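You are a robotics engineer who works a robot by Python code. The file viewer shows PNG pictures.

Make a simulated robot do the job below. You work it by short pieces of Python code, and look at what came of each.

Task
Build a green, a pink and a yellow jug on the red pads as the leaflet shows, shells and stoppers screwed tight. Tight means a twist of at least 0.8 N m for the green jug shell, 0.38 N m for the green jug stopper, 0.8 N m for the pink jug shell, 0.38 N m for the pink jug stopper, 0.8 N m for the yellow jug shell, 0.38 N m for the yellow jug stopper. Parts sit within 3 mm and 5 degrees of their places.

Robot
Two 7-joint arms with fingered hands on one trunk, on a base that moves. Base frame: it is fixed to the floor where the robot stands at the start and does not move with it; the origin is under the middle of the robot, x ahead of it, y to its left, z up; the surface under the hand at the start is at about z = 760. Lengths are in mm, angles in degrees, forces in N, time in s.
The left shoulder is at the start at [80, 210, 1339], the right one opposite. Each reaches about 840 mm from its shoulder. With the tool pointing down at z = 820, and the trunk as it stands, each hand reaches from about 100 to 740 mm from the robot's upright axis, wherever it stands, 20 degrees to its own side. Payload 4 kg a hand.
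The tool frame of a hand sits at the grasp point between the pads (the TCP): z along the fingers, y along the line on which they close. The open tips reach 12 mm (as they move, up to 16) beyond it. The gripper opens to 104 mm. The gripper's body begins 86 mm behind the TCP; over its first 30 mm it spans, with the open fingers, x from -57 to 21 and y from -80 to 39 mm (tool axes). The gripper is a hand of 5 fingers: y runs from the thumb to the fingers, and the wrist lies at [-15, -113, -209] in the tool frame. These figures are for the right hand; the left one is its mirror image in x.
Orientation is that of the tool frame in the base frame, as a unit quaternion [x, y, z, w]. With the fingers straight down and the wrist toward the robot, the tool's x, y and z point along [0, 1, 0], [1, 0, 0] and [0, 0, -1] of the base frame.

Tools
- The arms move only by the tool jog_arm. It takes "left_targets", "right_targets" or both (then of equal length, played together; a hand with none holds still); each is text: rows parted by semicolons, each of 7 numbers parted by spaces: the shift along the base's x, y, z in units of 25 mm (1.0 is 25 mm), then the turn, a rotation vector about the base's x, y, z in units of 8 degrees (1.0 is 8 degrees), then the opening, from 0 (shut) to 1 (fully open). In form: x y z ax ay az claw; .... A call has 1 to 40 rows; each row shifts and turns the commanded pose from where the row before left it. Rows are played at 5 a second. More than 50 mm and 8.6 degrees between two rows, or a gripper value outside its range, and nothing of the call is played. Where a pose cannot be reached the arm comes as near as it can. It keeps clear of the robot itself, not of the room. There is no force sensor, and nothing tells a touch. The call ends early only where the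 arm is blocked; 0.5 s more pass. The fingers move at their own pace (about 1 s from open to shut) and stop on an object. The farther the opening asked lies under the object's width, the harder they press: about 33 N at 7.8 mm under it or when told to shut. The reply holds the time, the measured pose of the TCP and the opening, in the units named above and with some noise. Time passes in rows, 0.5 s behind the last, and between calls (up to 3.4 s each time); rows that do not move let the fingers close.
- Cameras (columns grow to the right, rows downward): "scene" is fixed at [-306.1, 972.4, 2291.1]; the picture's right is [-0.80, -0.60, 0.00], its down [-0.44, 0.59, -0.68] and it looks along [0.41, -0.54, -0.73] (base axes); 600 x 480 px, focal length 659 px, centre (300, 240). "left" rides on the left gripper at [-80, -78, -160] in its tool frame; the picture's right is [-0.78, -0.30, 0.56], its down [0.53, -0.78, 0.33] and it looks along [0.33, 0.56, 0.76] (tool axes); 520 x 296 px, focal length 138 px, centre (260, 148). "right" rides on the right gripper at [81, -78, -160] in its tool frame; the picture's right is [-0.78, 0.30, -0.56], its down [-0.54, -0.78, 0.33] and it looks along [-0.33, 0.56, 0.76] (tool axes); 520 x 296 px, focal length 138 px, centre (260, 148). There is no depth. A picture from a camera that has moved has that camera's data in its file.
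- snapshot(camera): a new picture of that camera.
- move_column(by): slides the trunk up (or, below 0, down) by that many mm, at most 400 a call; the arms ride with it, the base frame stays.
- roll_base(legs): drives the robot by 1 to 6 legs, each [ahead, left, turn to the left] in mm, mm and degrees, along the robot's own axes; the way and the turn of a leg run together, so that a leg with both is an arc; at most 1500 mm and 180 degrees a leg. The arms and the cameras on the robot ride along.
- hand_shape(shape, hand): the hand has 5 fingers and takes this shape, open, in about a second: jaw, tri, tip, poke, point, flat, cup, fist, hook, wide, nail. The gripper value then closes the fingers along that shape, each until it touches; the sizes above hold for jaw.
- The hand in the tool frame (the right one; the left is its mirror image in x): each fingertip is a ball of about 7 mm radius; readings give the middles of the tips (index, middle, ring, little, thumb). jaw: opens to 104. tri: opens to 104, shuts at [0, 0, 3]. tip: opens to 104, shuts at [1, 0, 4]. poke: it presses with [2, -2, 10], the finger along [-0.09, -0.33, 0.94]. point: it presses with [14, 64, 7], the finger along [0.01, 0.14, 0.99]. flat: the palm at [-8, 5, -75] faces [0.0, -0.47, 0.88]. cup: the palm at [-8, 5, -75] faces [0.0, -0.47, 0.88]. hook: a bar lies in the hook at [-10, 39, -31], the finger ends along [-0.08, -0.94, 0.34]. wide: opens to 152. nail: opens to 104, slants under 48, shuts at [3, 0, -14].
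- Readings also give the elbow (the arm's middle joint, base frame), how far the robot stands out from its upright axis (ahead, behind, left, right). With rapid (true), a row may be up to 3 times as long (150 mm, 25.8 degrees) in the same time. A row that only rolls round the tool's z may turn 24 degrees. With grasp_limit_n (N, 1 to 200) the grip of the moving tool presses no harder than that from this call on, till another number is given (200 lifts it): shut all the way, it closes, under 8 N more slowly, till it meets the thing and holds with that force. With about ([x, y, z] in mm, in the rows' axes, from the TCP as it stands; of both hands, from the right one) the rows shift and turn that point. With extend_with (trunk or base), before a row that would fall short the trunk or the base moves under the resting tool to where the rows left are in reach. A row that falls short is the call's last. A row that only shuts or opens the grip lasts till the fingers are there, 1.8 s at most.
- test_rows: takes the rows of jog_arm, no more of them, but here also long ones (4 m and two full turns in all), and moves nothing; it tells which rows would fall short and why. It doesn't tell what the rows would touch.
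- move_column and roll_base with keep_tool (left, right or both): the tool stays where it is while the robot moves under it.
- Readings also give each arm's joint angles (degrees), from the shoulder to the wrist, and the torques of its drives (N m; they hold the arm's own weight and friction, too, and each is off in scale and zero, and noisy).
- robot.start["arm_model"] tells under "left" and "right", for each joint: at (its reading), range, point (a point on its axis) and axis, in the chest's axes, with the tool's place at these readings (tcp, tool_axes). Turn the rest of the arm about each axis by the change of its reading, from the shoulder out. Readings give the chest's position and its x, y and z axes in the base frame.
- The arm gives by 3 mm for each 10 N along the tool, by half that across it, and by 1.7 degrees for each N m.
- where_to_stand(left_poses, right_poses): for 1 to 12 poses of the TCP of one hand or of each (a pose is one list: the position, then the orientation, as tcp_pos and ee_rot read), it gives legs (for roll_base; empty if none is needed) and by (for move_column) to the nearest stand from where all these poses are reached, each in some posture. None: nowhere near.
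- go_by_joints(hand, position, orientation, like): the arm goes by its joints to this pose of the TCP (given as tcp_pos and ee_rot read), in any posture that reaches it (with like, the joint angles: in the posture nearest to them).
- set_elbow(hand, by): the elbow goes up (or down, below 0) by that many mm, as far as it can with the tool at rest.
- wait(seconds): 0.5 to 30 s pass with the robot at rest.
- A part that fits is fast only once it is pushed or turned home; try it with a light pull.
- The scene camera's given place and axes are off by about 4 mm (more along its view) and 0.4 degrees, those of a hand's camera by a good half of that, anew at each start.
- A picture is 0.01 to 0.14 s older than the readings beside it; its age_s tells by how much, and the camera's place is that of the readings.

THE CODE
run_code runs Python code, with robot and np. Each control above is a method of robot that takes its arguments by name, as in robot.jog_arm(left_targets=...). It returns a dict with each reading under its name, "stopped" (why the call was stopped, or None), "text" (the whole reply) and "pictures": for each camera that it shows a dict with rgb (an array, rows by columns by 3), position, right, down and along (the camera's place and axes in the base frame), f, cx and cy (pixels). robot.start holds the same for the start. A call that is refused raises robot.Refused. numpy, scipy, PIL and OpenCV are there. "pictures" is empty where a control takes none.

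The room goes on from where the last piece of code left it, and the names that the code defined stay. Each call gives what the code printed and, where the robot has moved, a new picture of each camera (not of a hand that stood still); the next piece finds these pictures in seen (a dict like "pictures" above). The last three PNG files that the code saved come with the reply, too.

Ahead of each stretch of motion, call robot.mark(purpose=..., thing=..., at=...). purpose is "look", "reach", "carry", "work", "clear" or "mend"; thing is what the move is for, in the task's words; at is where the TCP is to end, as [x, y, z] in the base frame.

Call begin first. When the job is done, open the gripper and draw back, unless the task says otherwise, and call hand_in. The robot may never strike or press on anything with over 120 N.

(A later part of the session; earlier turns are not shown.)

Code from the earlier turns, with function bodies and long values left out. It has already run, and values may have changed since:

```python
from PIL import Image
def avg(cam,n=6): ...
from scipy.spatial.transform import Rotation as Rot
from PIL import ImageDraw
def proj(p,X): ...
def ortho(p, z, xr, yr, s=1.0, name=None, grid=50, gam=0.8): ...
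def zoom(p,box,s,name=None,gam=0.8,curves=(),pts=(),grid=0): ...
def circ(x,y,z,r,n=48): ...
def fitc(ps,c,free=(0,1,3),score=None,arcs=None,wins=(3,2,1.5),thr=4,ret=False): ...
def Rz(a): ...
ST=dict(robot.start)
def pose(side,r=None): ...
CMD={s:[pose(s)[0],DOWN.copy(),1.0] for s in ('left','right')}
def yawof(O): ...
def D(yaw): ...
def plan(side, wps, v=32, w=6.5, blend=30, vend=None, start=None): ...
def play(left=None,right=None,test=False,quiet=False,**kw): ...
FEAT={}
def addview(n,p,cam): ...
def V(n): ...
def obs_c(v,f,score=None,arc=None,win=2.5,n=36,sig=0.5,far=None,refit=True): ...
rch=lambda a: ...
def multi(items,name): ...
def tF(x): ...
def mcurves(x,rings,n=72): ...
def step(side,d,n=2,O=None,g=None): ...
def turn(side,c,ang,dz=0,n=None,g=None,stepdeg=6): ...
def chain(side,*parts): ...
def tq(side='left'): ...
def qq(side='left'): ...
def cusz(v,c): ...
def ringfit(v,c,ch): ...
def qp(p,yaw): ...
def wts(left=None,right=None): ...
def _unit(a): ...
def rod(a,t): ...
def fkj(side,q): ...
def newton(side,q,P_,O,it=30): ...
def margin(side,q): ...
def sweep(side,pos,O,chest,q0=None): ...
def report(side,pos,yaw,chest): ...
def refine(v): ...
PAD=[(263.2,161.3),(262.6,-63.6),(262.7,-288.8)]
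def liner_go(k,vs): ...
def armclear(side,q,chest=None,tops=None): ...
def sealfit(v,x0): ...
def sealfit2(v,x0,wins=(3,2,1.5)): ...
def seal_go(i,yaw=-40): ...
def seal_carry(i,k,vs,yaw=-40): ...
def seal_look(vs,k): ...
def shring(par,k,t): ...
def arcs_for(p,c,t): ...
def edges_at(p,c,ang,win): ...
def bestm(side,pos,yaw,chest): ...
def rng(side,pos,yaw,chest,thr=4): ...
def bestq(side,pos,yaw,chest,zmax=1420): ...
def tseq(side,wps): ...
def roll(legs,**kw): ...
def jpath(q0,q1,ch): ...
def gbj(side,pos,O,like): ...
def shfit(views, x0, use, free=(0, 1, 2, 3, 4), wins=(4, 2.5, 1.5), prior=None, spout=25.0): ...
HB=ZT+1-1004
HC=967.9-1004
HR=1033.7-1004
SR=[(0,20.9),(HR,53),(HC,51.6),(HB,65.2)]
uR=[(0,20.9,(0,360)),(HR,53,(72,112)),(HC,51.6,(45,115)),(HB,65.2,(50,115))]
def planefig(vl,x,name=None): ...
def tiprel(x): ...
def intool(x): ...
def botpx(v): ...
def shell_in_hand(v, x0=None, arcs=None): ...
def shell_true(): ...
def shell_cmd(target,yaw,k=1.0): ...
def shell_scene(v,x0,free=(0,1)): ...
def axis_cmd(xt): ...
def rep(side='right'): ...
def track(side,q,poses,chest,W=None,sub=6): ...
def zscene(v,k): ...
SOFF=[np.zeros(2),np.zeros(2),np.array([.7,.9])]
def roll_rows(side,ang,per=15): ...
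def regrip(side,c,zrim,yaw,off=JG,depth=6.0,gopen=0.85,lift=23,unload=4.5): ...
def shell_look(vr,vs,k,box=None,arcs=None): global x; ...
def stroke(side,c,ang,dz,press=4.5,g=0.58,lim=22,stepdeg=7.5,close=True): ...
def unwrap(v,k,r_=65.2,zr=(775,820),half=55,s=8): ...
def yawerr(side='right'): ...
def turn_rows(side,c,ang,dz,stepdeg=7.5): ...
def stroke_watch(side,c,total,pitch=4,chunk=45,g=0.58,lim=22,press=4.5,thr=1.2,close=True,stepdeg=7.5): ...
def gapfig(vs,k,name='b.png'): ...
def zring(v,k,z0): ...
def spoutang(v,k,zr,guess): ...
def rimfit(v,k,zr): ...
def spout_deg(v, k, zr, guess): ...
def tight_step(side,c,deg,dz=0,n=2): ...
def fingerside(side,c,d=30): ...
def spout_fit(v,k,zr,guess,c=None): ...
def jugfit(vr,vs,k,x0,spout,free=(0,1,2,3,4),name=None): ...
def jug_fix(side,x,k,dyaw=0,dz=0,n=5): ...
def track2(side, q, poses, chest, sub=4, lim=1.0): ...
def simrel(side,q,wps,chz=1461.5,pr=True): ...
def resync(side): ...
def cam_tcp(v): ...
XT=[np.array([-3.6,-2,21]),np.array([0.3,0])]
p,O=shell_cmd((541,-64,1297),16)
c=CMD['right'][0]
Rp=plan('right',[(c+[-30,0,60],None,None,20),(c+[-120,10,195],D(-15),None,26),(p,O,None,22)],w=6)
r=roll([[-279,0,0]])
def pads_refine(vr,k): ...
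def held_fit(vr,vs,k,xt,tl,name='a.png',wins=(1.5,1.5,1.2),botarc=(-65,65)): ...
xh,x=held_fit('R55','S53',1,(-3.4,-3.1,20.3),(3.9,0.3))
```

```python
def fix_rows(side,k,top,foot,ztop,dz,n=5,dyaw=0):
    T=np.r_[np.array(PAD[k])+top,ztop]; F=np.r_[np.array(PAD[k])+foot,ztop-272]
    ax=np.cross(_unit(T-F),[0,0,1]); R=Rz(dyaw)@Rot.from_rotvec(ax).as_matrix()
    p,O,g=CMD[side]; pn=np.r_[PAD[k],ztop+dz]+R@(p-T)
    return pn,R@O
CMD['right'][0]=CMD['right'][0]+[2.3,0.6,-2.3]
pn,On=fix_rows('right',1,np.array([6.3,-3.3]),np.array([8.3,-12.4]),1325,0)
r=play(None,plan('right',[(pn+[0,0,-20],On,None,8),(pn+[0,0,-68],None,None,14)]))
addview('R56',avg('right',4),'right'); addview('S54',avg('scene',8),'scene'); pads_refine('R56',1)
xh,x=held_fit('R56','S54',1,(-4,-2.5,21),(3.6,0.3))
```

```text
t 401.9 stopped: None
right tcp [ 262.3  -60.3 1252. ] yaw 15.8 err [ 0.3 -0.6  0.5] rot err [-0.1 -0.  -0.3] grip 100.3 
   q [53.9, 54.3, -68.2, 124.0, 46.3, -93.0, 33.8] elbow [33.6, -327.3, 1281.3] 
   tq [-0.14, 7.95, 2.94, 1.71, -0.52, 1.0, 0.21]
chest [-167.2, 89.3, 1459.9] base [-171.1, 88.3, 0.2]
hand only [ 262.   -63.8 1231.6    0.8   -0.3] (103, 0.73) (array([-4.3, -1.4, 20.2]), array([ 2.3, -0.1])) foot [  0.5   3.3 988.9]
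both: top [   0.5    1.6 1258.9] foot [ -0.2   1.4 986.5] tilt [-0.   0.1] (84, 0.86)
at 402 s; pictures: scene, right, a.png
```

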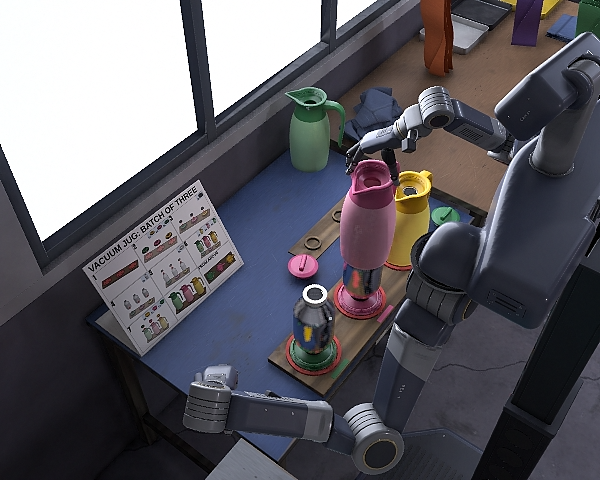

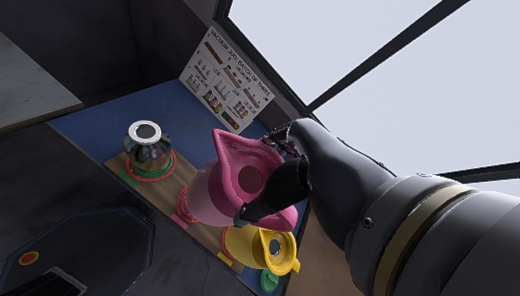

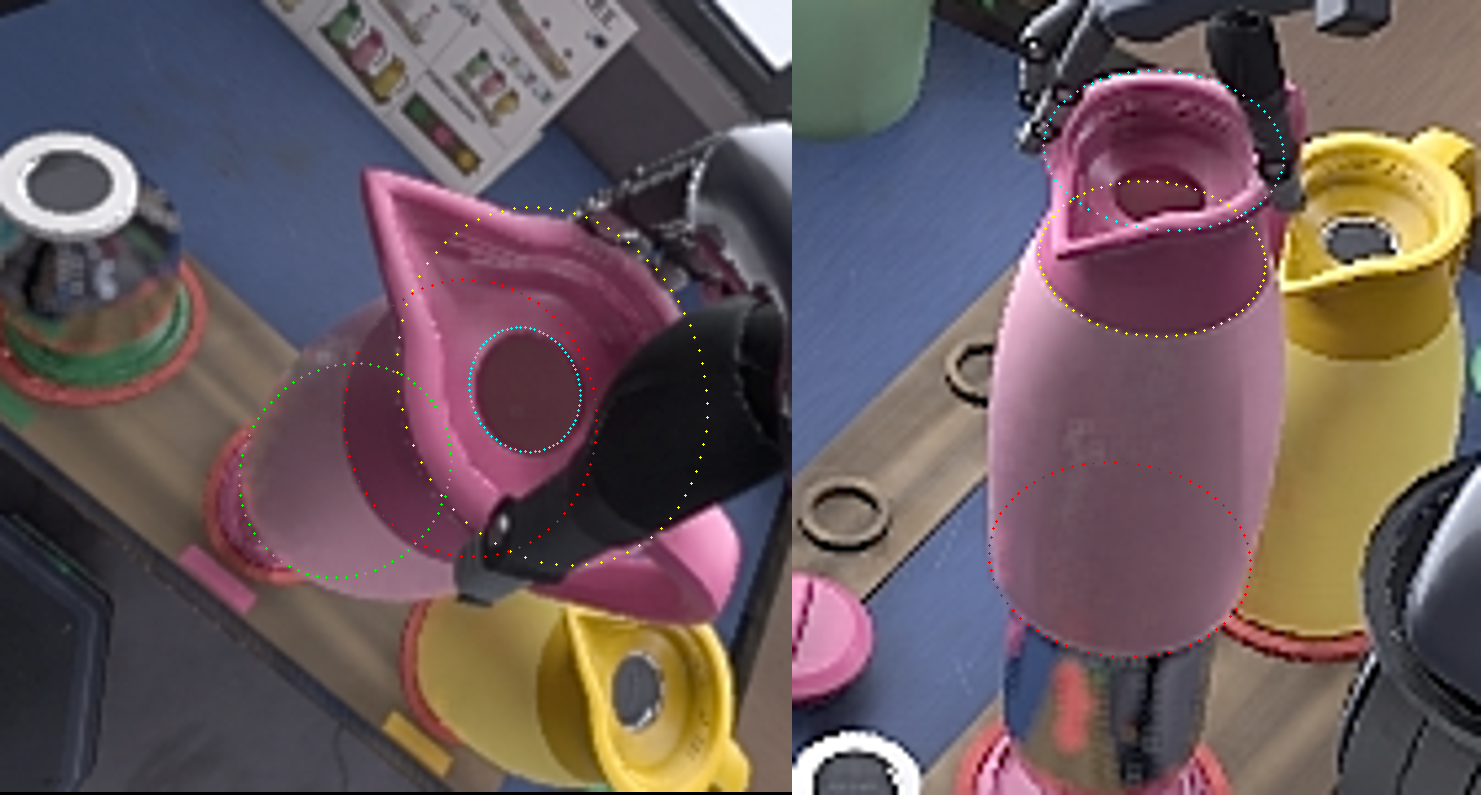

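```python
c=CMD['right'][0]
r=play(None,plan('right',[(c+[0,-0.7,-169],None,None,14)]))
addview('R57',avg('right',4),'right'); addview('S55',avg('scene',8),'scene'); pads_refine('R57',1)
xh,x=held_fit('R57','S55',1,(-4,-2.5,21),(3.0,0.2),botarc=(-45,65))
```

```text
t 405.2 stopped: None
right tcp [ 265.2  -61.3 1080. ] yaw 15.8 err [ 3.2 -0.9 -2.5] rot err [-0.1 -0.  -0.3] grip 100.3 
   q [78.2, 34.7, -103.7, 112.1, 23.6, -64.4, 22.2] elbow [-73.7, -296.4, 1216.7] 
   tq [0.54, 4.1, 2.52, 5.0, -0.33, 1.16, 0.15]
chest [-167.4, 89.5, 1460.2] base [-171.1, 88.3, 0.2]
hand only [ 262.6  -65.8 1059.3    0.5   -0.6] (104, 0.81) (array([-4.7, -3.8, 20.4]), array([ 2.7, -0.2])) foot [  2.4  -0.2 816.6]
both: top [   0.6    0.9 1088.2] foot [  0.4  -4.  815.8] tilt [-1.  0.] (77, 0.88)
at 405 s; pictures: scene, right, a.png
```

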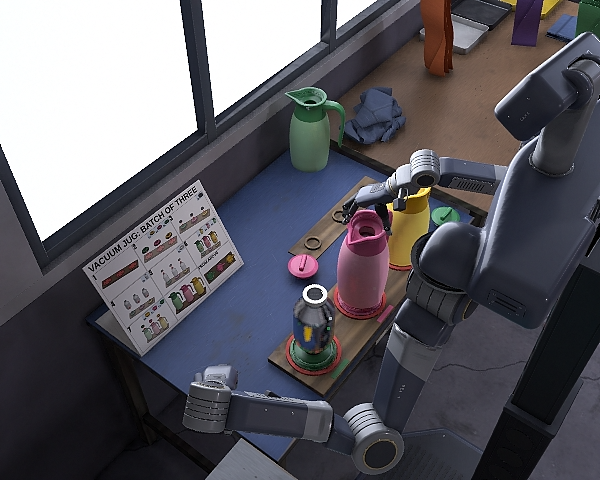

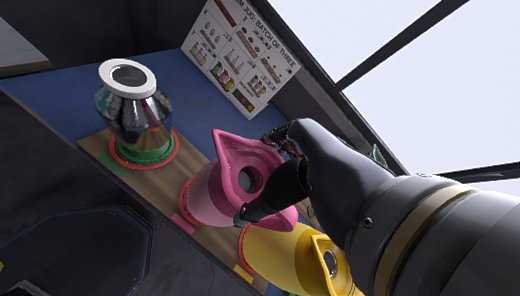

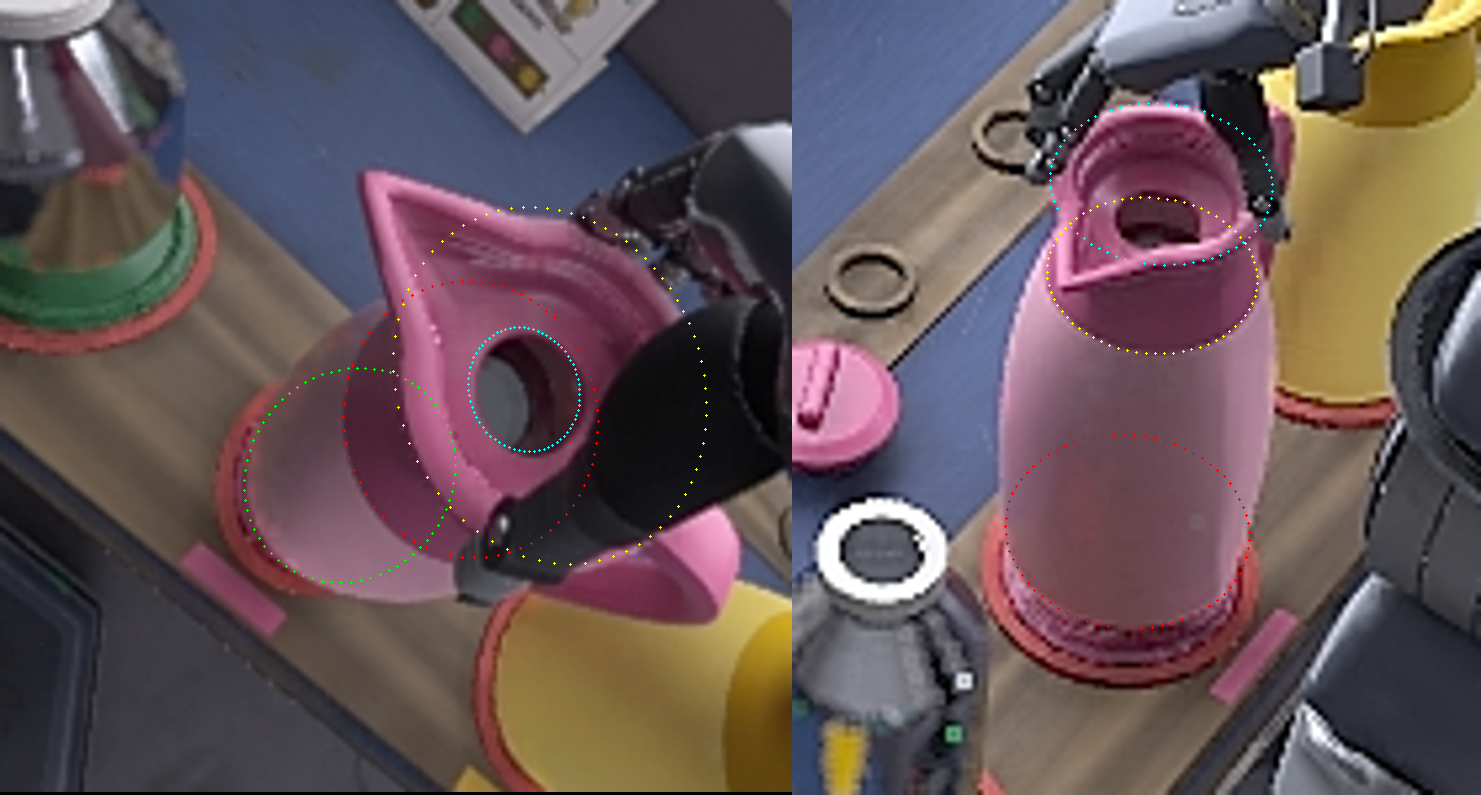

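```python
def footfig(vr,vs,k,z,name='a.png',s=4.5):
    out=[]
    for v,off in ((vr,np.zeros(2)),(vs,SOFF[k])):
        c=np.array(PAD[k])+off; im=ortho(V(v),z,(c[0]-85,c[0]+85),(c[1]-85,c[1]+85),s,grid=0,gam=.8); d=ImageDraw.Draw(im,'RGBA')
        for a in np.radians(np.arange(0,360,4)):
            q=(85+65.2*np.array([np.cos(a),np.sin(a)]))*s; d.ellipse([q[0]-1,q[1]-1,q[0]+1,q[1]+1],fill=(0,255,255,255))
        out.append(im)
    multi(out,name)
footfig('R57','S55',1,816.5)
footfig('R29','S30',2,803,'b.png')
```

```text
at 405 s; pictures: a.png, b.png
```

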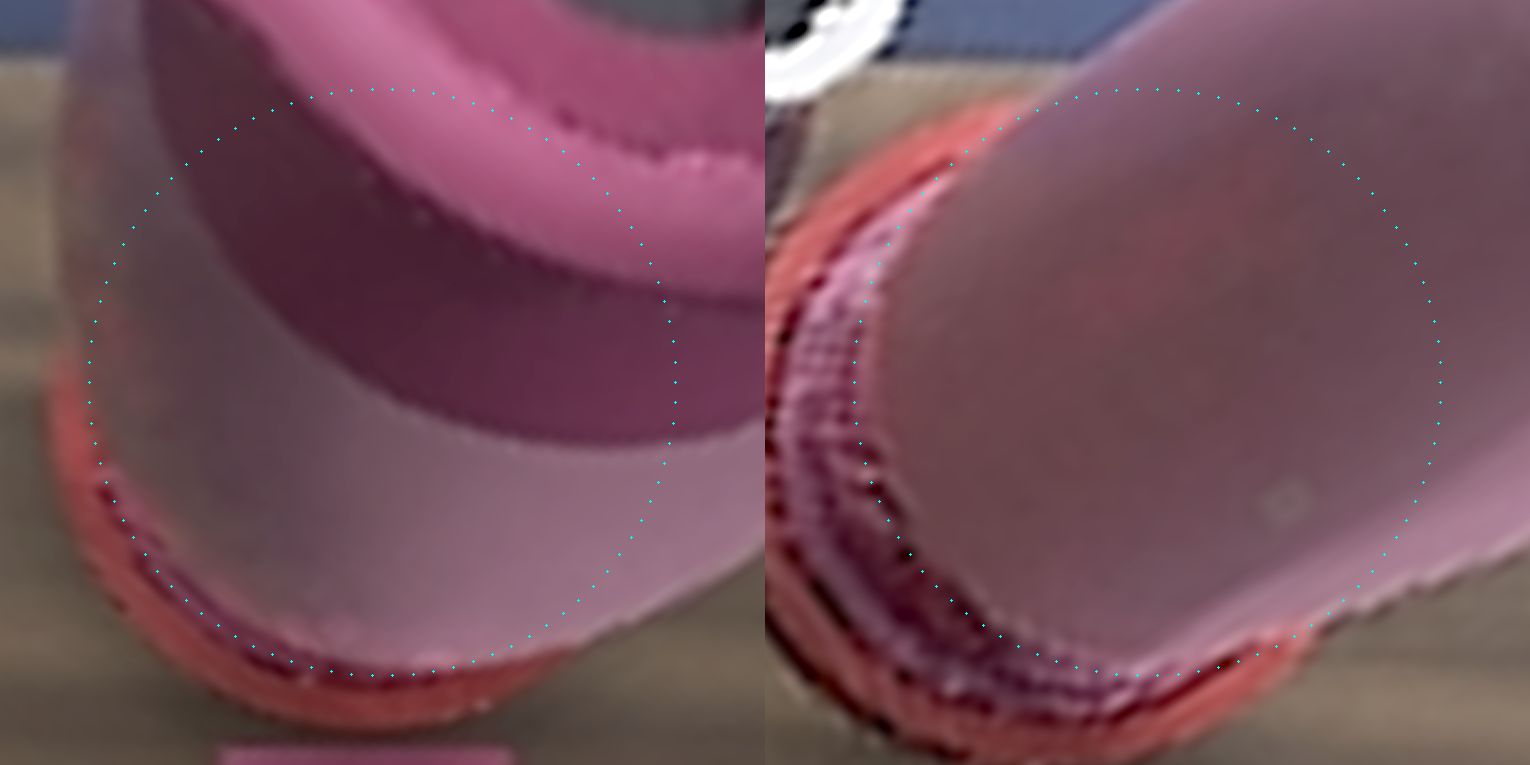

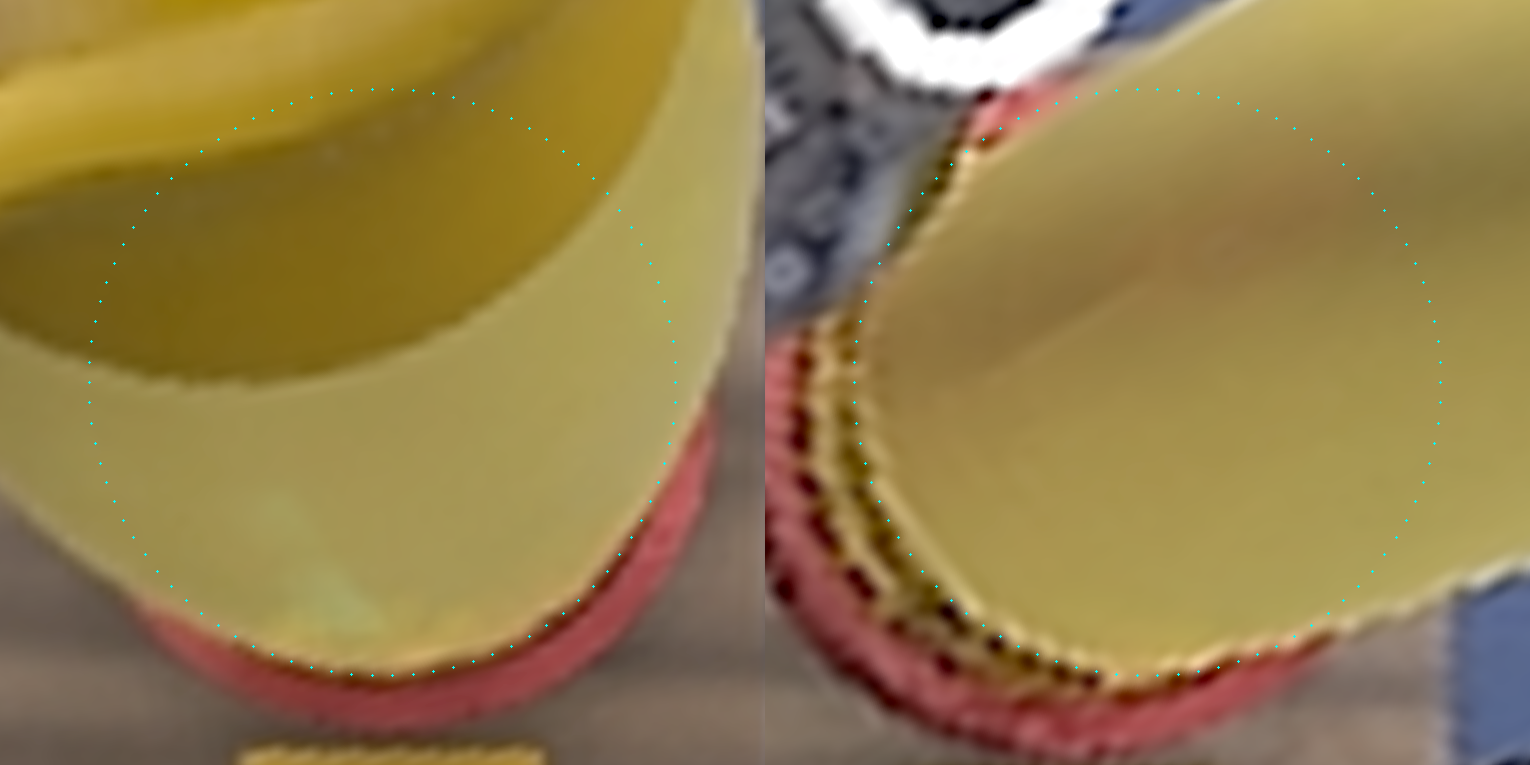

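```python
t0=tq('right')
r=play(None,chain('right',lambda:step('right',(-2.5,1.6,-7),2),lambda:step('right',(0,0,-11),5))); rep()
addview('R58',avg('right',4),'right'); addview('S56',avg('scene',8),'scene'); pads_refine('R58',1)
xh,x=held_fit('R58','S56',1,(-4,-2.5,21),(2.7,0.),botarc=(-45,65)); print(zring('S56',1,801))
footfig('R58','S56',1,803,'b.png')
```

```text
t 407.0 stopped: None
right tcp [ 261.1  -59.9 1071.6] yaw 15.8 err [ 1.6 -1.1  7.1] rot err [ 0.2 -0.5 -0.3] grip 100.7 
   q [79.9, 33.9, -106.3, 111.0, 22.3, -62.1, 22.2] elbow [-80.0, -293.3, 1214.5] 
   tq [-0.71, 3.39, -0.15, 0.45, 0.04, -0.15, 0.08]
chest [-169.7, 87.8, 1462.1] base [-171.1, 88.3, 0.2]
F,Tz [-1.3 -2.  14.3  0. ] yaw err -0.33 tips [[5.9, 56.2, 3.6], [-11.1, 51.1, 4.6], [-27.9, 49.5, -0.5], [-42.1, 50.6, -14.9], [0.3, -60.5, 0.5]] ["right joints allow a turn about the tool's z of: [80.0, -210.0]"]
hand only [ 260.   -64.7 1049.1   -0.2   -0.2] (101, 0.87) (array([-5.5, -2.7, 22.2]), array([3.4, 0.8])) foot [ -2.   -2.  806.4]
both: top [  -2.6    1.1 1077.8] foot [ -1.4  -0.8 805.4] tilt [-0.4 -0.2] (75, 0.81)
803.3
at 407 s; pictures: scene, right, a.png, b.png
```

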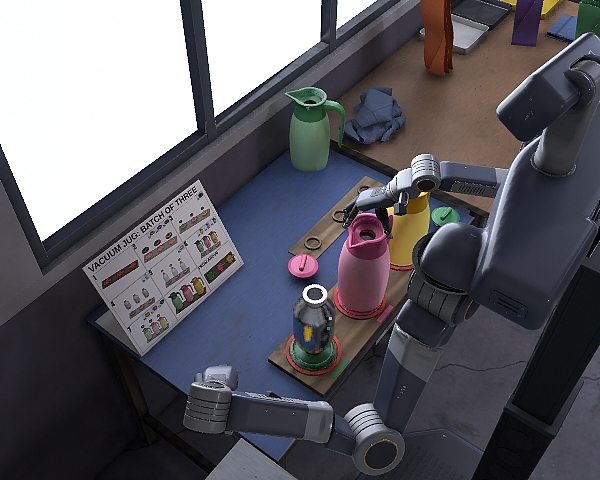

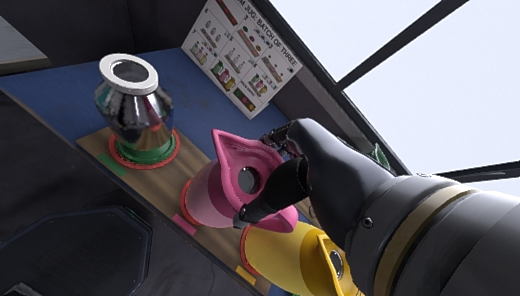

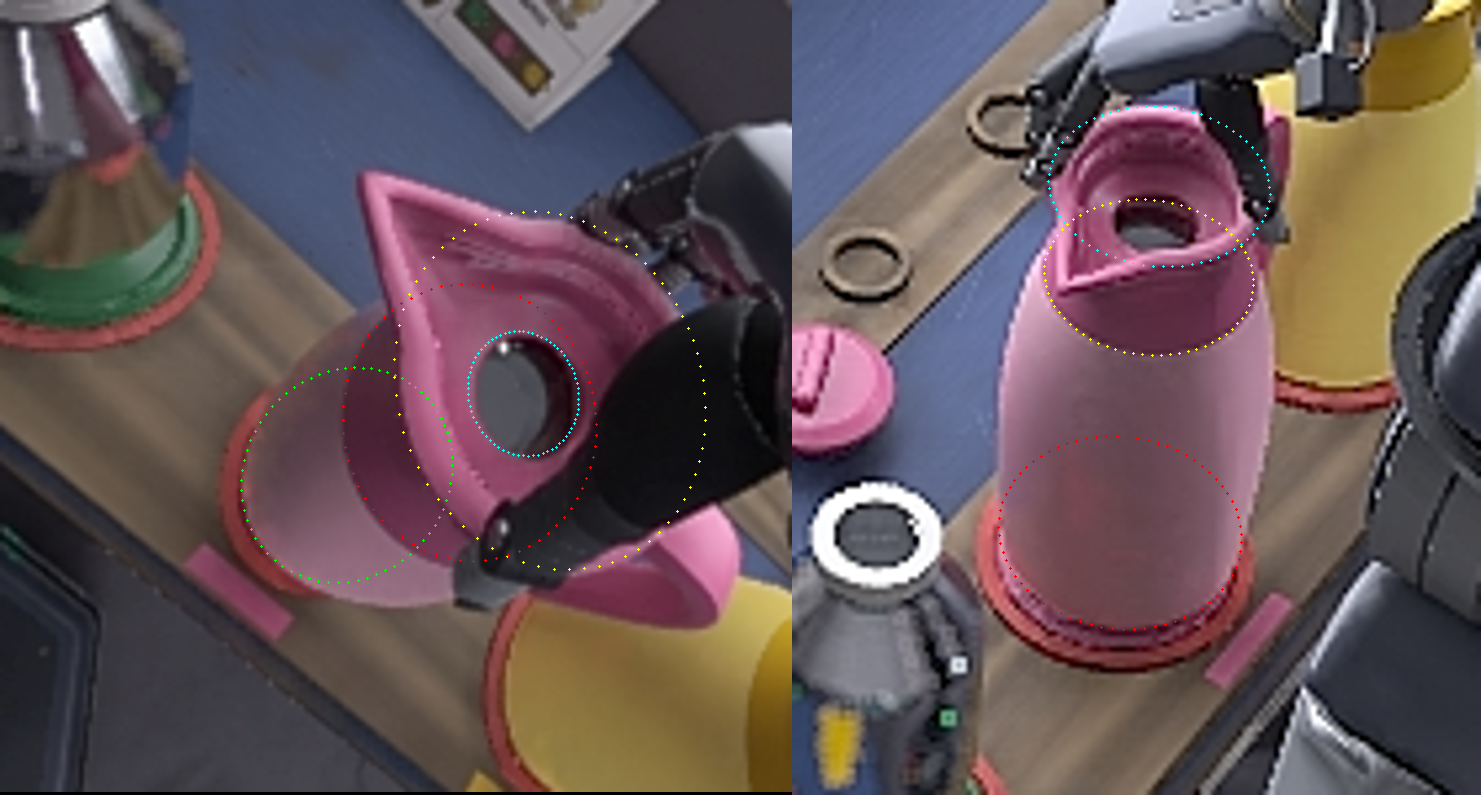

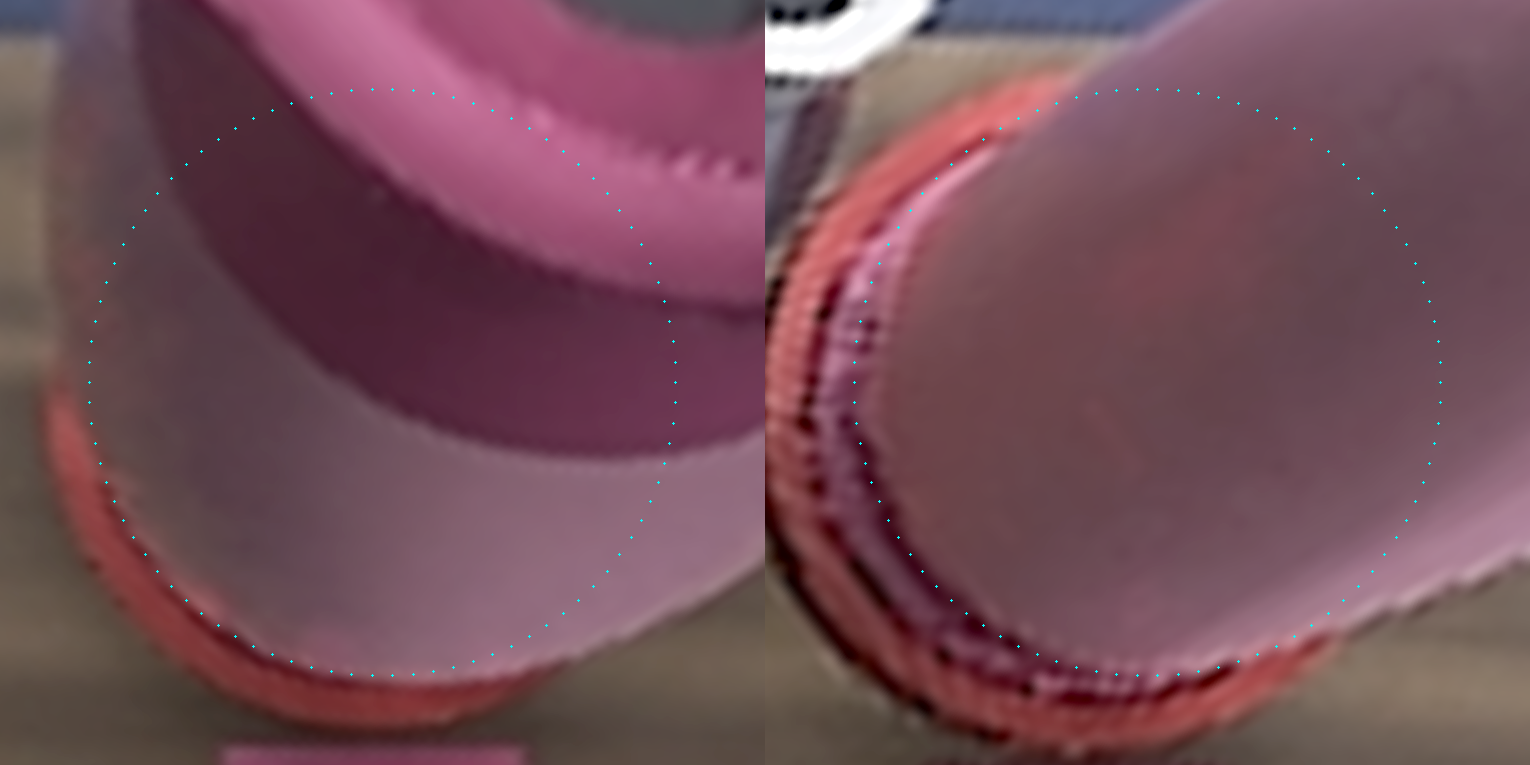

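```python
robot.mark(purpose="work",thing="pink jug shell",at=[262,-64,1060])
XA=(-5,-2.3,25)
Rp=chain('right',lambda:step('right',(0.5,0.3,2.5),1),lambda:turn('right',axis_cmd(XA),-96,dz=-1.5,stepdeg=7))
for q_,e,er in track2('right',qq('right'),[(a[0],a[1]) for a in Rp],np.array(ST['chest position']))[::3]: print(np.round(q_),np.round(e),round(er,1))
r=play(None,Rp); rep()
addview('R59',avg('right',4),'right'); addview('S57',avg('scene',8),'scene'); pads_refine('R59',1)
xh,x=held_fit('R59','S57',1,(-5,-2.5,21),(3,0.5),botarc=(-45,65)); print(zring('S57',1,801))
gapfig(('S56','S57'),1)
```

```text
[  79.   34. -106.  110.   22.  -62.   22.] [ -78. -294. 1215.] 0.0
[  80.   22. -107.  111.    1.  -72.   40.] [ -90. -242. 1186.] 0.0
[ 73.   8. -99. 109. -20. -82.  52.] [ -98. -172. 1166.] 0.0
[ 39.  15. -75. 103. -23. -98.  78.] [ -50. -182. 1171.] 0.0
[  22.   22.  -64.   95.  -18. -112.  101.] [  -1. -179. 1181.] 0.0
t 410.4 stopped: None
right tcp [ 266.5  -64.4 1069.2] yaw -79.7 err [ 3.6 -0.4  3.7] rot err [-0.5 -0.7  0.2] grip 100.8 
   q [100.8, -34.6, -105.6, 90.8, -70.4, -89.2, 79.7] elbow [-77.8, 43.5, 1210.4] 
   tq [0.43, -5.44, -1.27, 1.33, 0.04, -0.69, 0.1]
chest [-167.3, 91.4, 1461.5] base [-171.1, 88.3, 0.2]
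F,Tz [  8.  -10.4  -5.9   0.3] yaw err 0.23 tips [[5.9, 56.2, 3.6], [-11.5, 52.4, 5.2], [-28.4, 47.7, 0.8], [-42.1, 50.6, -14.9], [1.4, -58.6, 1.5]] ["right joints allow a turn about the tool's z of: [10.0, -310.0]"]
hand only [ 263.8  -62.7 1048.8   -0.4    0.3] (102, 0.71) (array([-3.6, -2.5, 20.2]), array([4. , 0.7])) foot [  0.2  -0.7 806.1]
both: top [   1.6   -1.9 1069.7] foot [  1.5  -2.  797.3] tilt [-0.  0.] (77, 0.92)
800.4
at 410 s; pictures: scene, right, a.png, b.png
```

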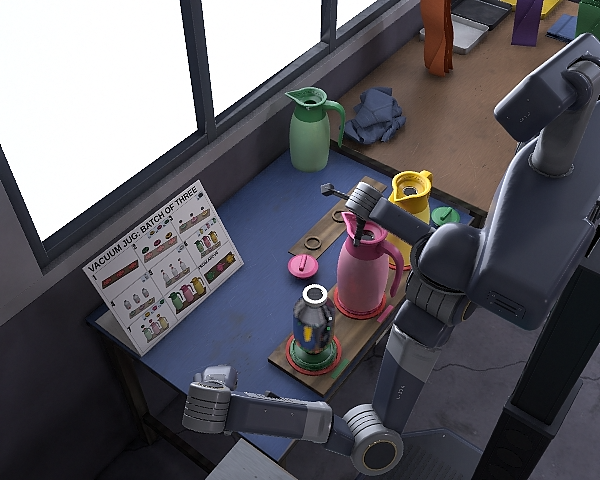

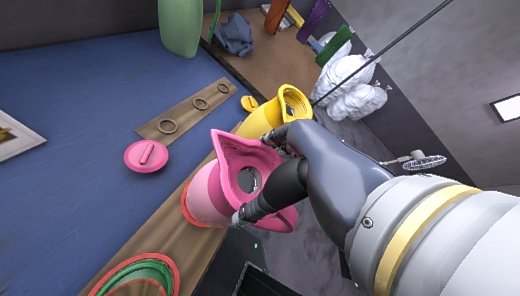

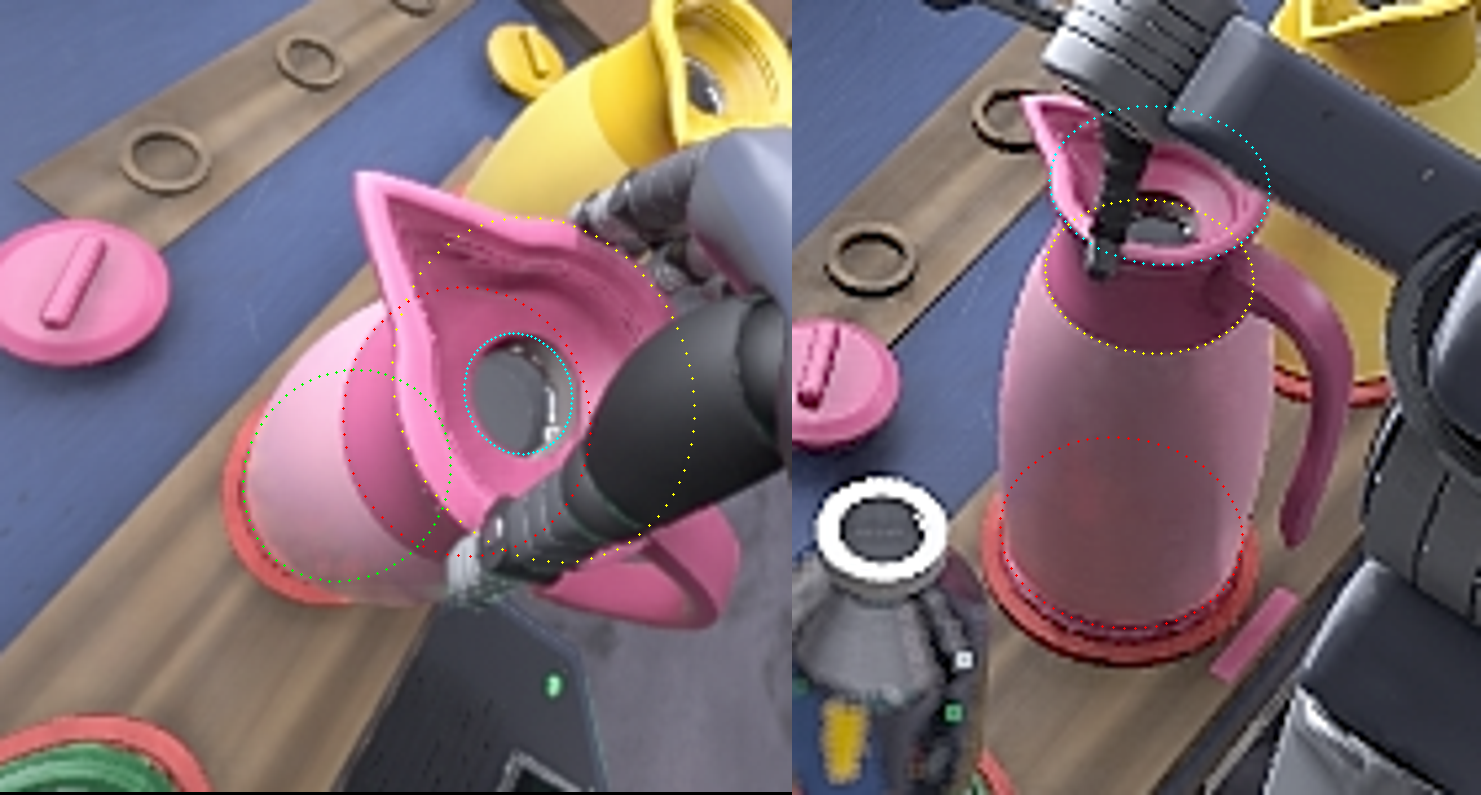

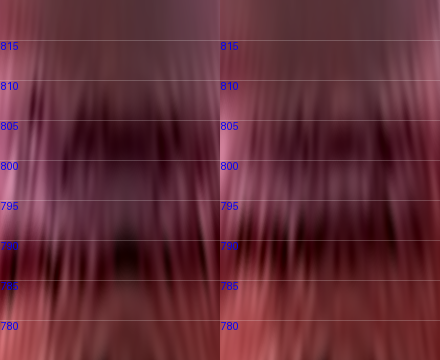

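```python
CMD['right'][0]=CMD['right'][0]+[2.2,-0.5,-1]
JG=(-5,-1.5,0)
Rp=regrip('right',PAD[1],800.6+272.4,100,off=JG,depth=5)
ch=np.array(ST['chest position'])
out=track2('right',qq('right'),[(a[0],a[1]) for a in Rp],ch)
for (q_,e,er),a in list(zip(out,Rp))[::2]+[(out[-1],Rp[-1])]: print(round(yawof(a[1])),np.round(q_),np.round(e),round(er,1))
r=play(None,Rp,test=True)
```

```text
-80 [ 102.  -35. -106.   90.  -70.  -89.   79.] [ -75.   49. 1213.] 0.0
-80 [ 103.  -36. -106.   90.  -71.  -91.   78.] [ -71.   53. 1216.] 0.0
-80 [ 104.  -38. -108.   91.  -73.  -93.   74.] [ -63.   61. 1223.] 0.0
-57 [  96.  -29. -105.  101.  -61.  -87.   56.] [ -95.   22. 1197.] 0.0
-27 [ 85. -13. -99. 111. -34. -81.  33.] [-114.  -58. 1168.] 0.0
3 [ 82.  14. -99. 115.   2. -77.  20.] [ -99. -195. 1171.] 0.0
33 [ 78.  28. -93. 110.  35. -70.  -8.] [ -79. -263. 1198.] 0.0
63 [ 69.  41. -86. 100.  64. -71. -39.] [ -37. -308. 1233.] 0.0
93 [ 56.  49. -81.  87.  83. -80. -69.] [  19. -318. 1264.] 0.0
100 [ 53.  50. -81.  83.  86. -82. -76.] [  31. -315. 1269.] 0.0
100 [ 54.  49. -83.  82.  84. -81. -78.] [  26. -313. 1263.] 0.0
100 [ 54.  49. -83.  82.  84. -81. -78.] [  26. -313. 1263.] 0.0
21 rows; every row is in reach
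right fingertips at the last pose, as now bent (base frame): [[241.0, -8.0, 1064.0], [259.0, -9.0, 1063.0], [276.0, -11.0, 1067.0], [291.0, -6.0, 1083.0], [265.0, -121.0, 1066.0]]
at 410 s; pictures: scene
```

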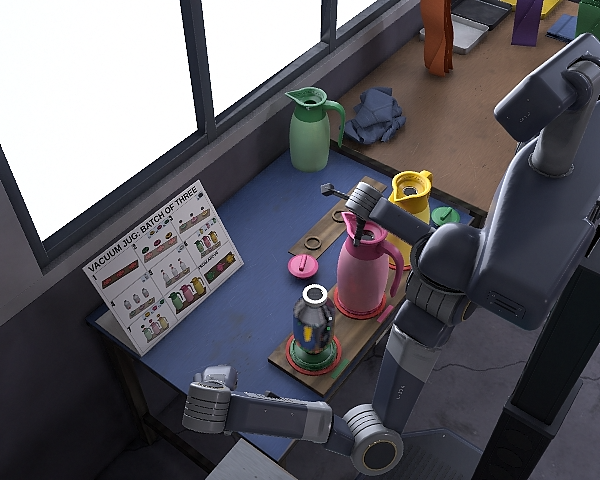

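```python
r=play(None,Rp); t0=tq('right'); print([l for l in r['text'].split('\n') if 'reach' in l or 'allow' in l])
addview('R60',avg('right',4),'right'); addview('S58',avg('scene',8),'scene'); print(zring('S58',1,800),rimfit('R60',1,1072.5))
gapfig(('S56','S57','S58'),1); footfig('R60','S58',1,802)
ch=np.array(ST['chest position'])
Rs=turn('right',PAD[1],-180,stepdeg=7.5)
out=track2('right',qq('right'),[(a[0],a[1]) for a in Rs],ch)
for (q_,e,er),a in list(zip(out,Rs))[1::2]: print(round(yawof(a[1])),np.round(q_),np.round(e),round(er,1))
```

```text
t 416.3 stopped: None
right tcp [ 257.4  -62.7 1068.4] yaw 99.6 err [-0.   0.3  0.4] rot err [ 0.1  0.4 -0.4] grip 129.7 
   q [50.6, 39.3, -69.0, 82.6, 73.1, -90.7, -78.6] elbow [12.2, -275.6, 1223.6] 
   tq [-0.01, 7.78, 2.2, 3.64, 0.85, 0.29, 0.2]
chest [-169.2, 88.3, 1462.2] base [-171.1, 88.3, 0.2]
["right joints allow a turn about the tool's z of: [190.0, -130.0]"]
801.8 [-1.2 -2.8]
85 [ 56.  34. -69.  88.  66. -86. -67.] [ -16. -267. 1210.] 0.0
70 [ 61.  27. -71.  94.  57. -82. -55.] [ -45. -248. 1193.] 0.0
55 [ 67.  20. -73. 100.  45. -79. -44.] [ -71. -218. 1178.] 0.0
40 [ 72.  10. -74. 105.  31. -77. -33.] [ -94. -175. 1166.] 0.0
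25 [ 75.  -1. -75. 109.  15. -75. -25.] [-113. -119. 1162.] 0.0
10 [ 74. -10. -74. 110.  -2. -72. -13.] [-125.  -73. 1168.] 0.0
-5 [ 76. -17. -78. 110. -18. -69.   1.] [-132.  -40. 1176.] 0.0
-20 [ 80. -24. -83. 108. -34. -68.  16.] [-132.   -4. 1189.] 0.0
-35 [ 85. -31. -87. 104. -50. -69.  32.] [-124.   30. 1205.] 0.0
-50 [ 91. -37. -91.  99. -63. -71.  47.] [-110.   57. 1222.] 0.0
-65 [ 97. -42. -94.  93. -74. -76.  62.] [ -89.   77. 1238.] 0.0
-80 [103. -46. -96.  86. -82. -82.  76.] [ -63.   92. 1254.] 0.0
at 416 s; pictures: scene, right, b.png, a.png
```

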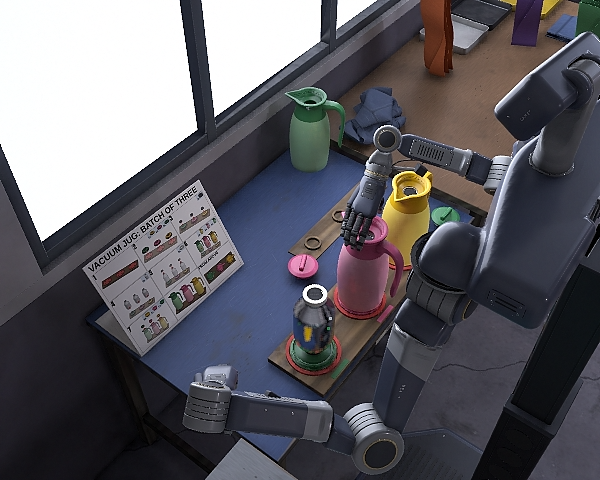

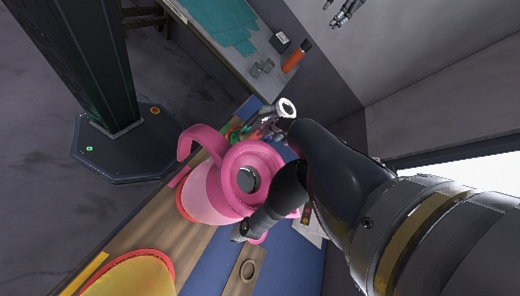

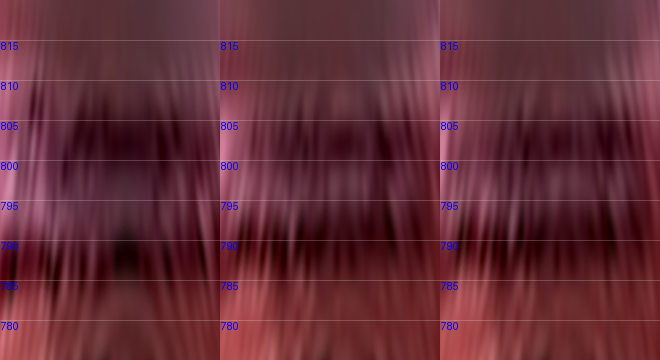

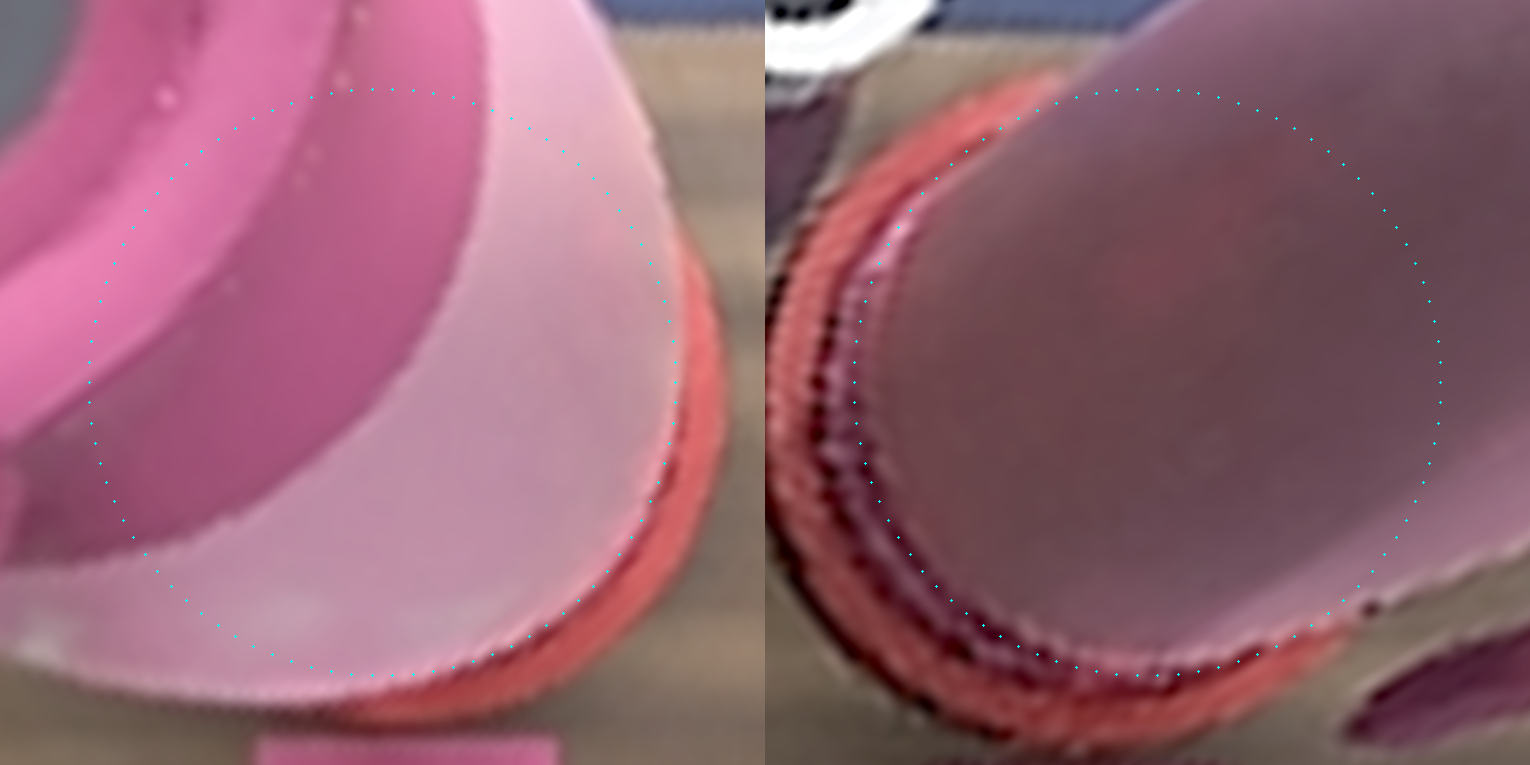

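```python
SOFF[1]=np.array([-.4,.3])
def prof(v,k,a0,a1):
    a,zs=unwrap(v,k,zr=(775,815)); return a[:,a0:a1].astype(float).mean(1),zs
import matplotlib; matplotlib.use('Agg'); import matplotlib.pyplot as plt
fig,ax=plt.subplots(2,3,figsize=(15,9))
for j,(a0,a1) in enumerate(((10,70),(80,140),(150,215))):
    for v in ('S53','S55','S56','S57','S58'):
        p_,zs=prof(v,1,a0,a1); ax[0,j].plot(zs,p_.mean(1),label=v)
    for v in ('S28','S30','S31','S32','S34'):
        p_,zs=prof(v,2,a0,a1); ax[1,j].plot(zs,p_.mean(1),label=v)
for a in ax.ravel(): a.legend(); a.grid()
plt.tight_layout(); plt.savefig('a.png',dpi=90)
multi([zoom(V(v),(332,285,392,325),7,gam=.6) for v in ('S53','S56','S58')],'b.png')
```

```text
Traceback (most recent call last):
  File "code180", line 4, in <module>
    import matplotlib; matplotlib.use('Agg'); import matplotlib.pyplot as plt
    ^^^^^^^^^^^^^^^^^
ModuleNotFoundError: No module named 'matplotlib'
at 416 s; pictures: none, as the robot has not moved
```

```python
def stack(ims,name):
    W=Image.new('RGB',(max(i.width for i in ims),sum(i.height for i in ims))); y=0
    for i in ims: W.paste(i,(0,y)); y+=i.height
    W.save(name)
a=[zoom(V(v),(332,292,392,324),12,gam=.55) for v in ('S53','S55','S56')]; b=[zoom(V(v),(332,292,392,324),12,gam=.55) for v in ('S57','S58')]
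W=Image.new('RGB',(1440,384*3))
for i,m in enumerate(a): W.paste(m,(0,384*i))
for i,m in enumerate(b): W.paste(m,(720,384*(i+1)))
W.save('a.png')
gapfig(('S53','S55','S56','S57','S58'),1)
```

```text
at 416 s; pictures: a.png, b.png
```

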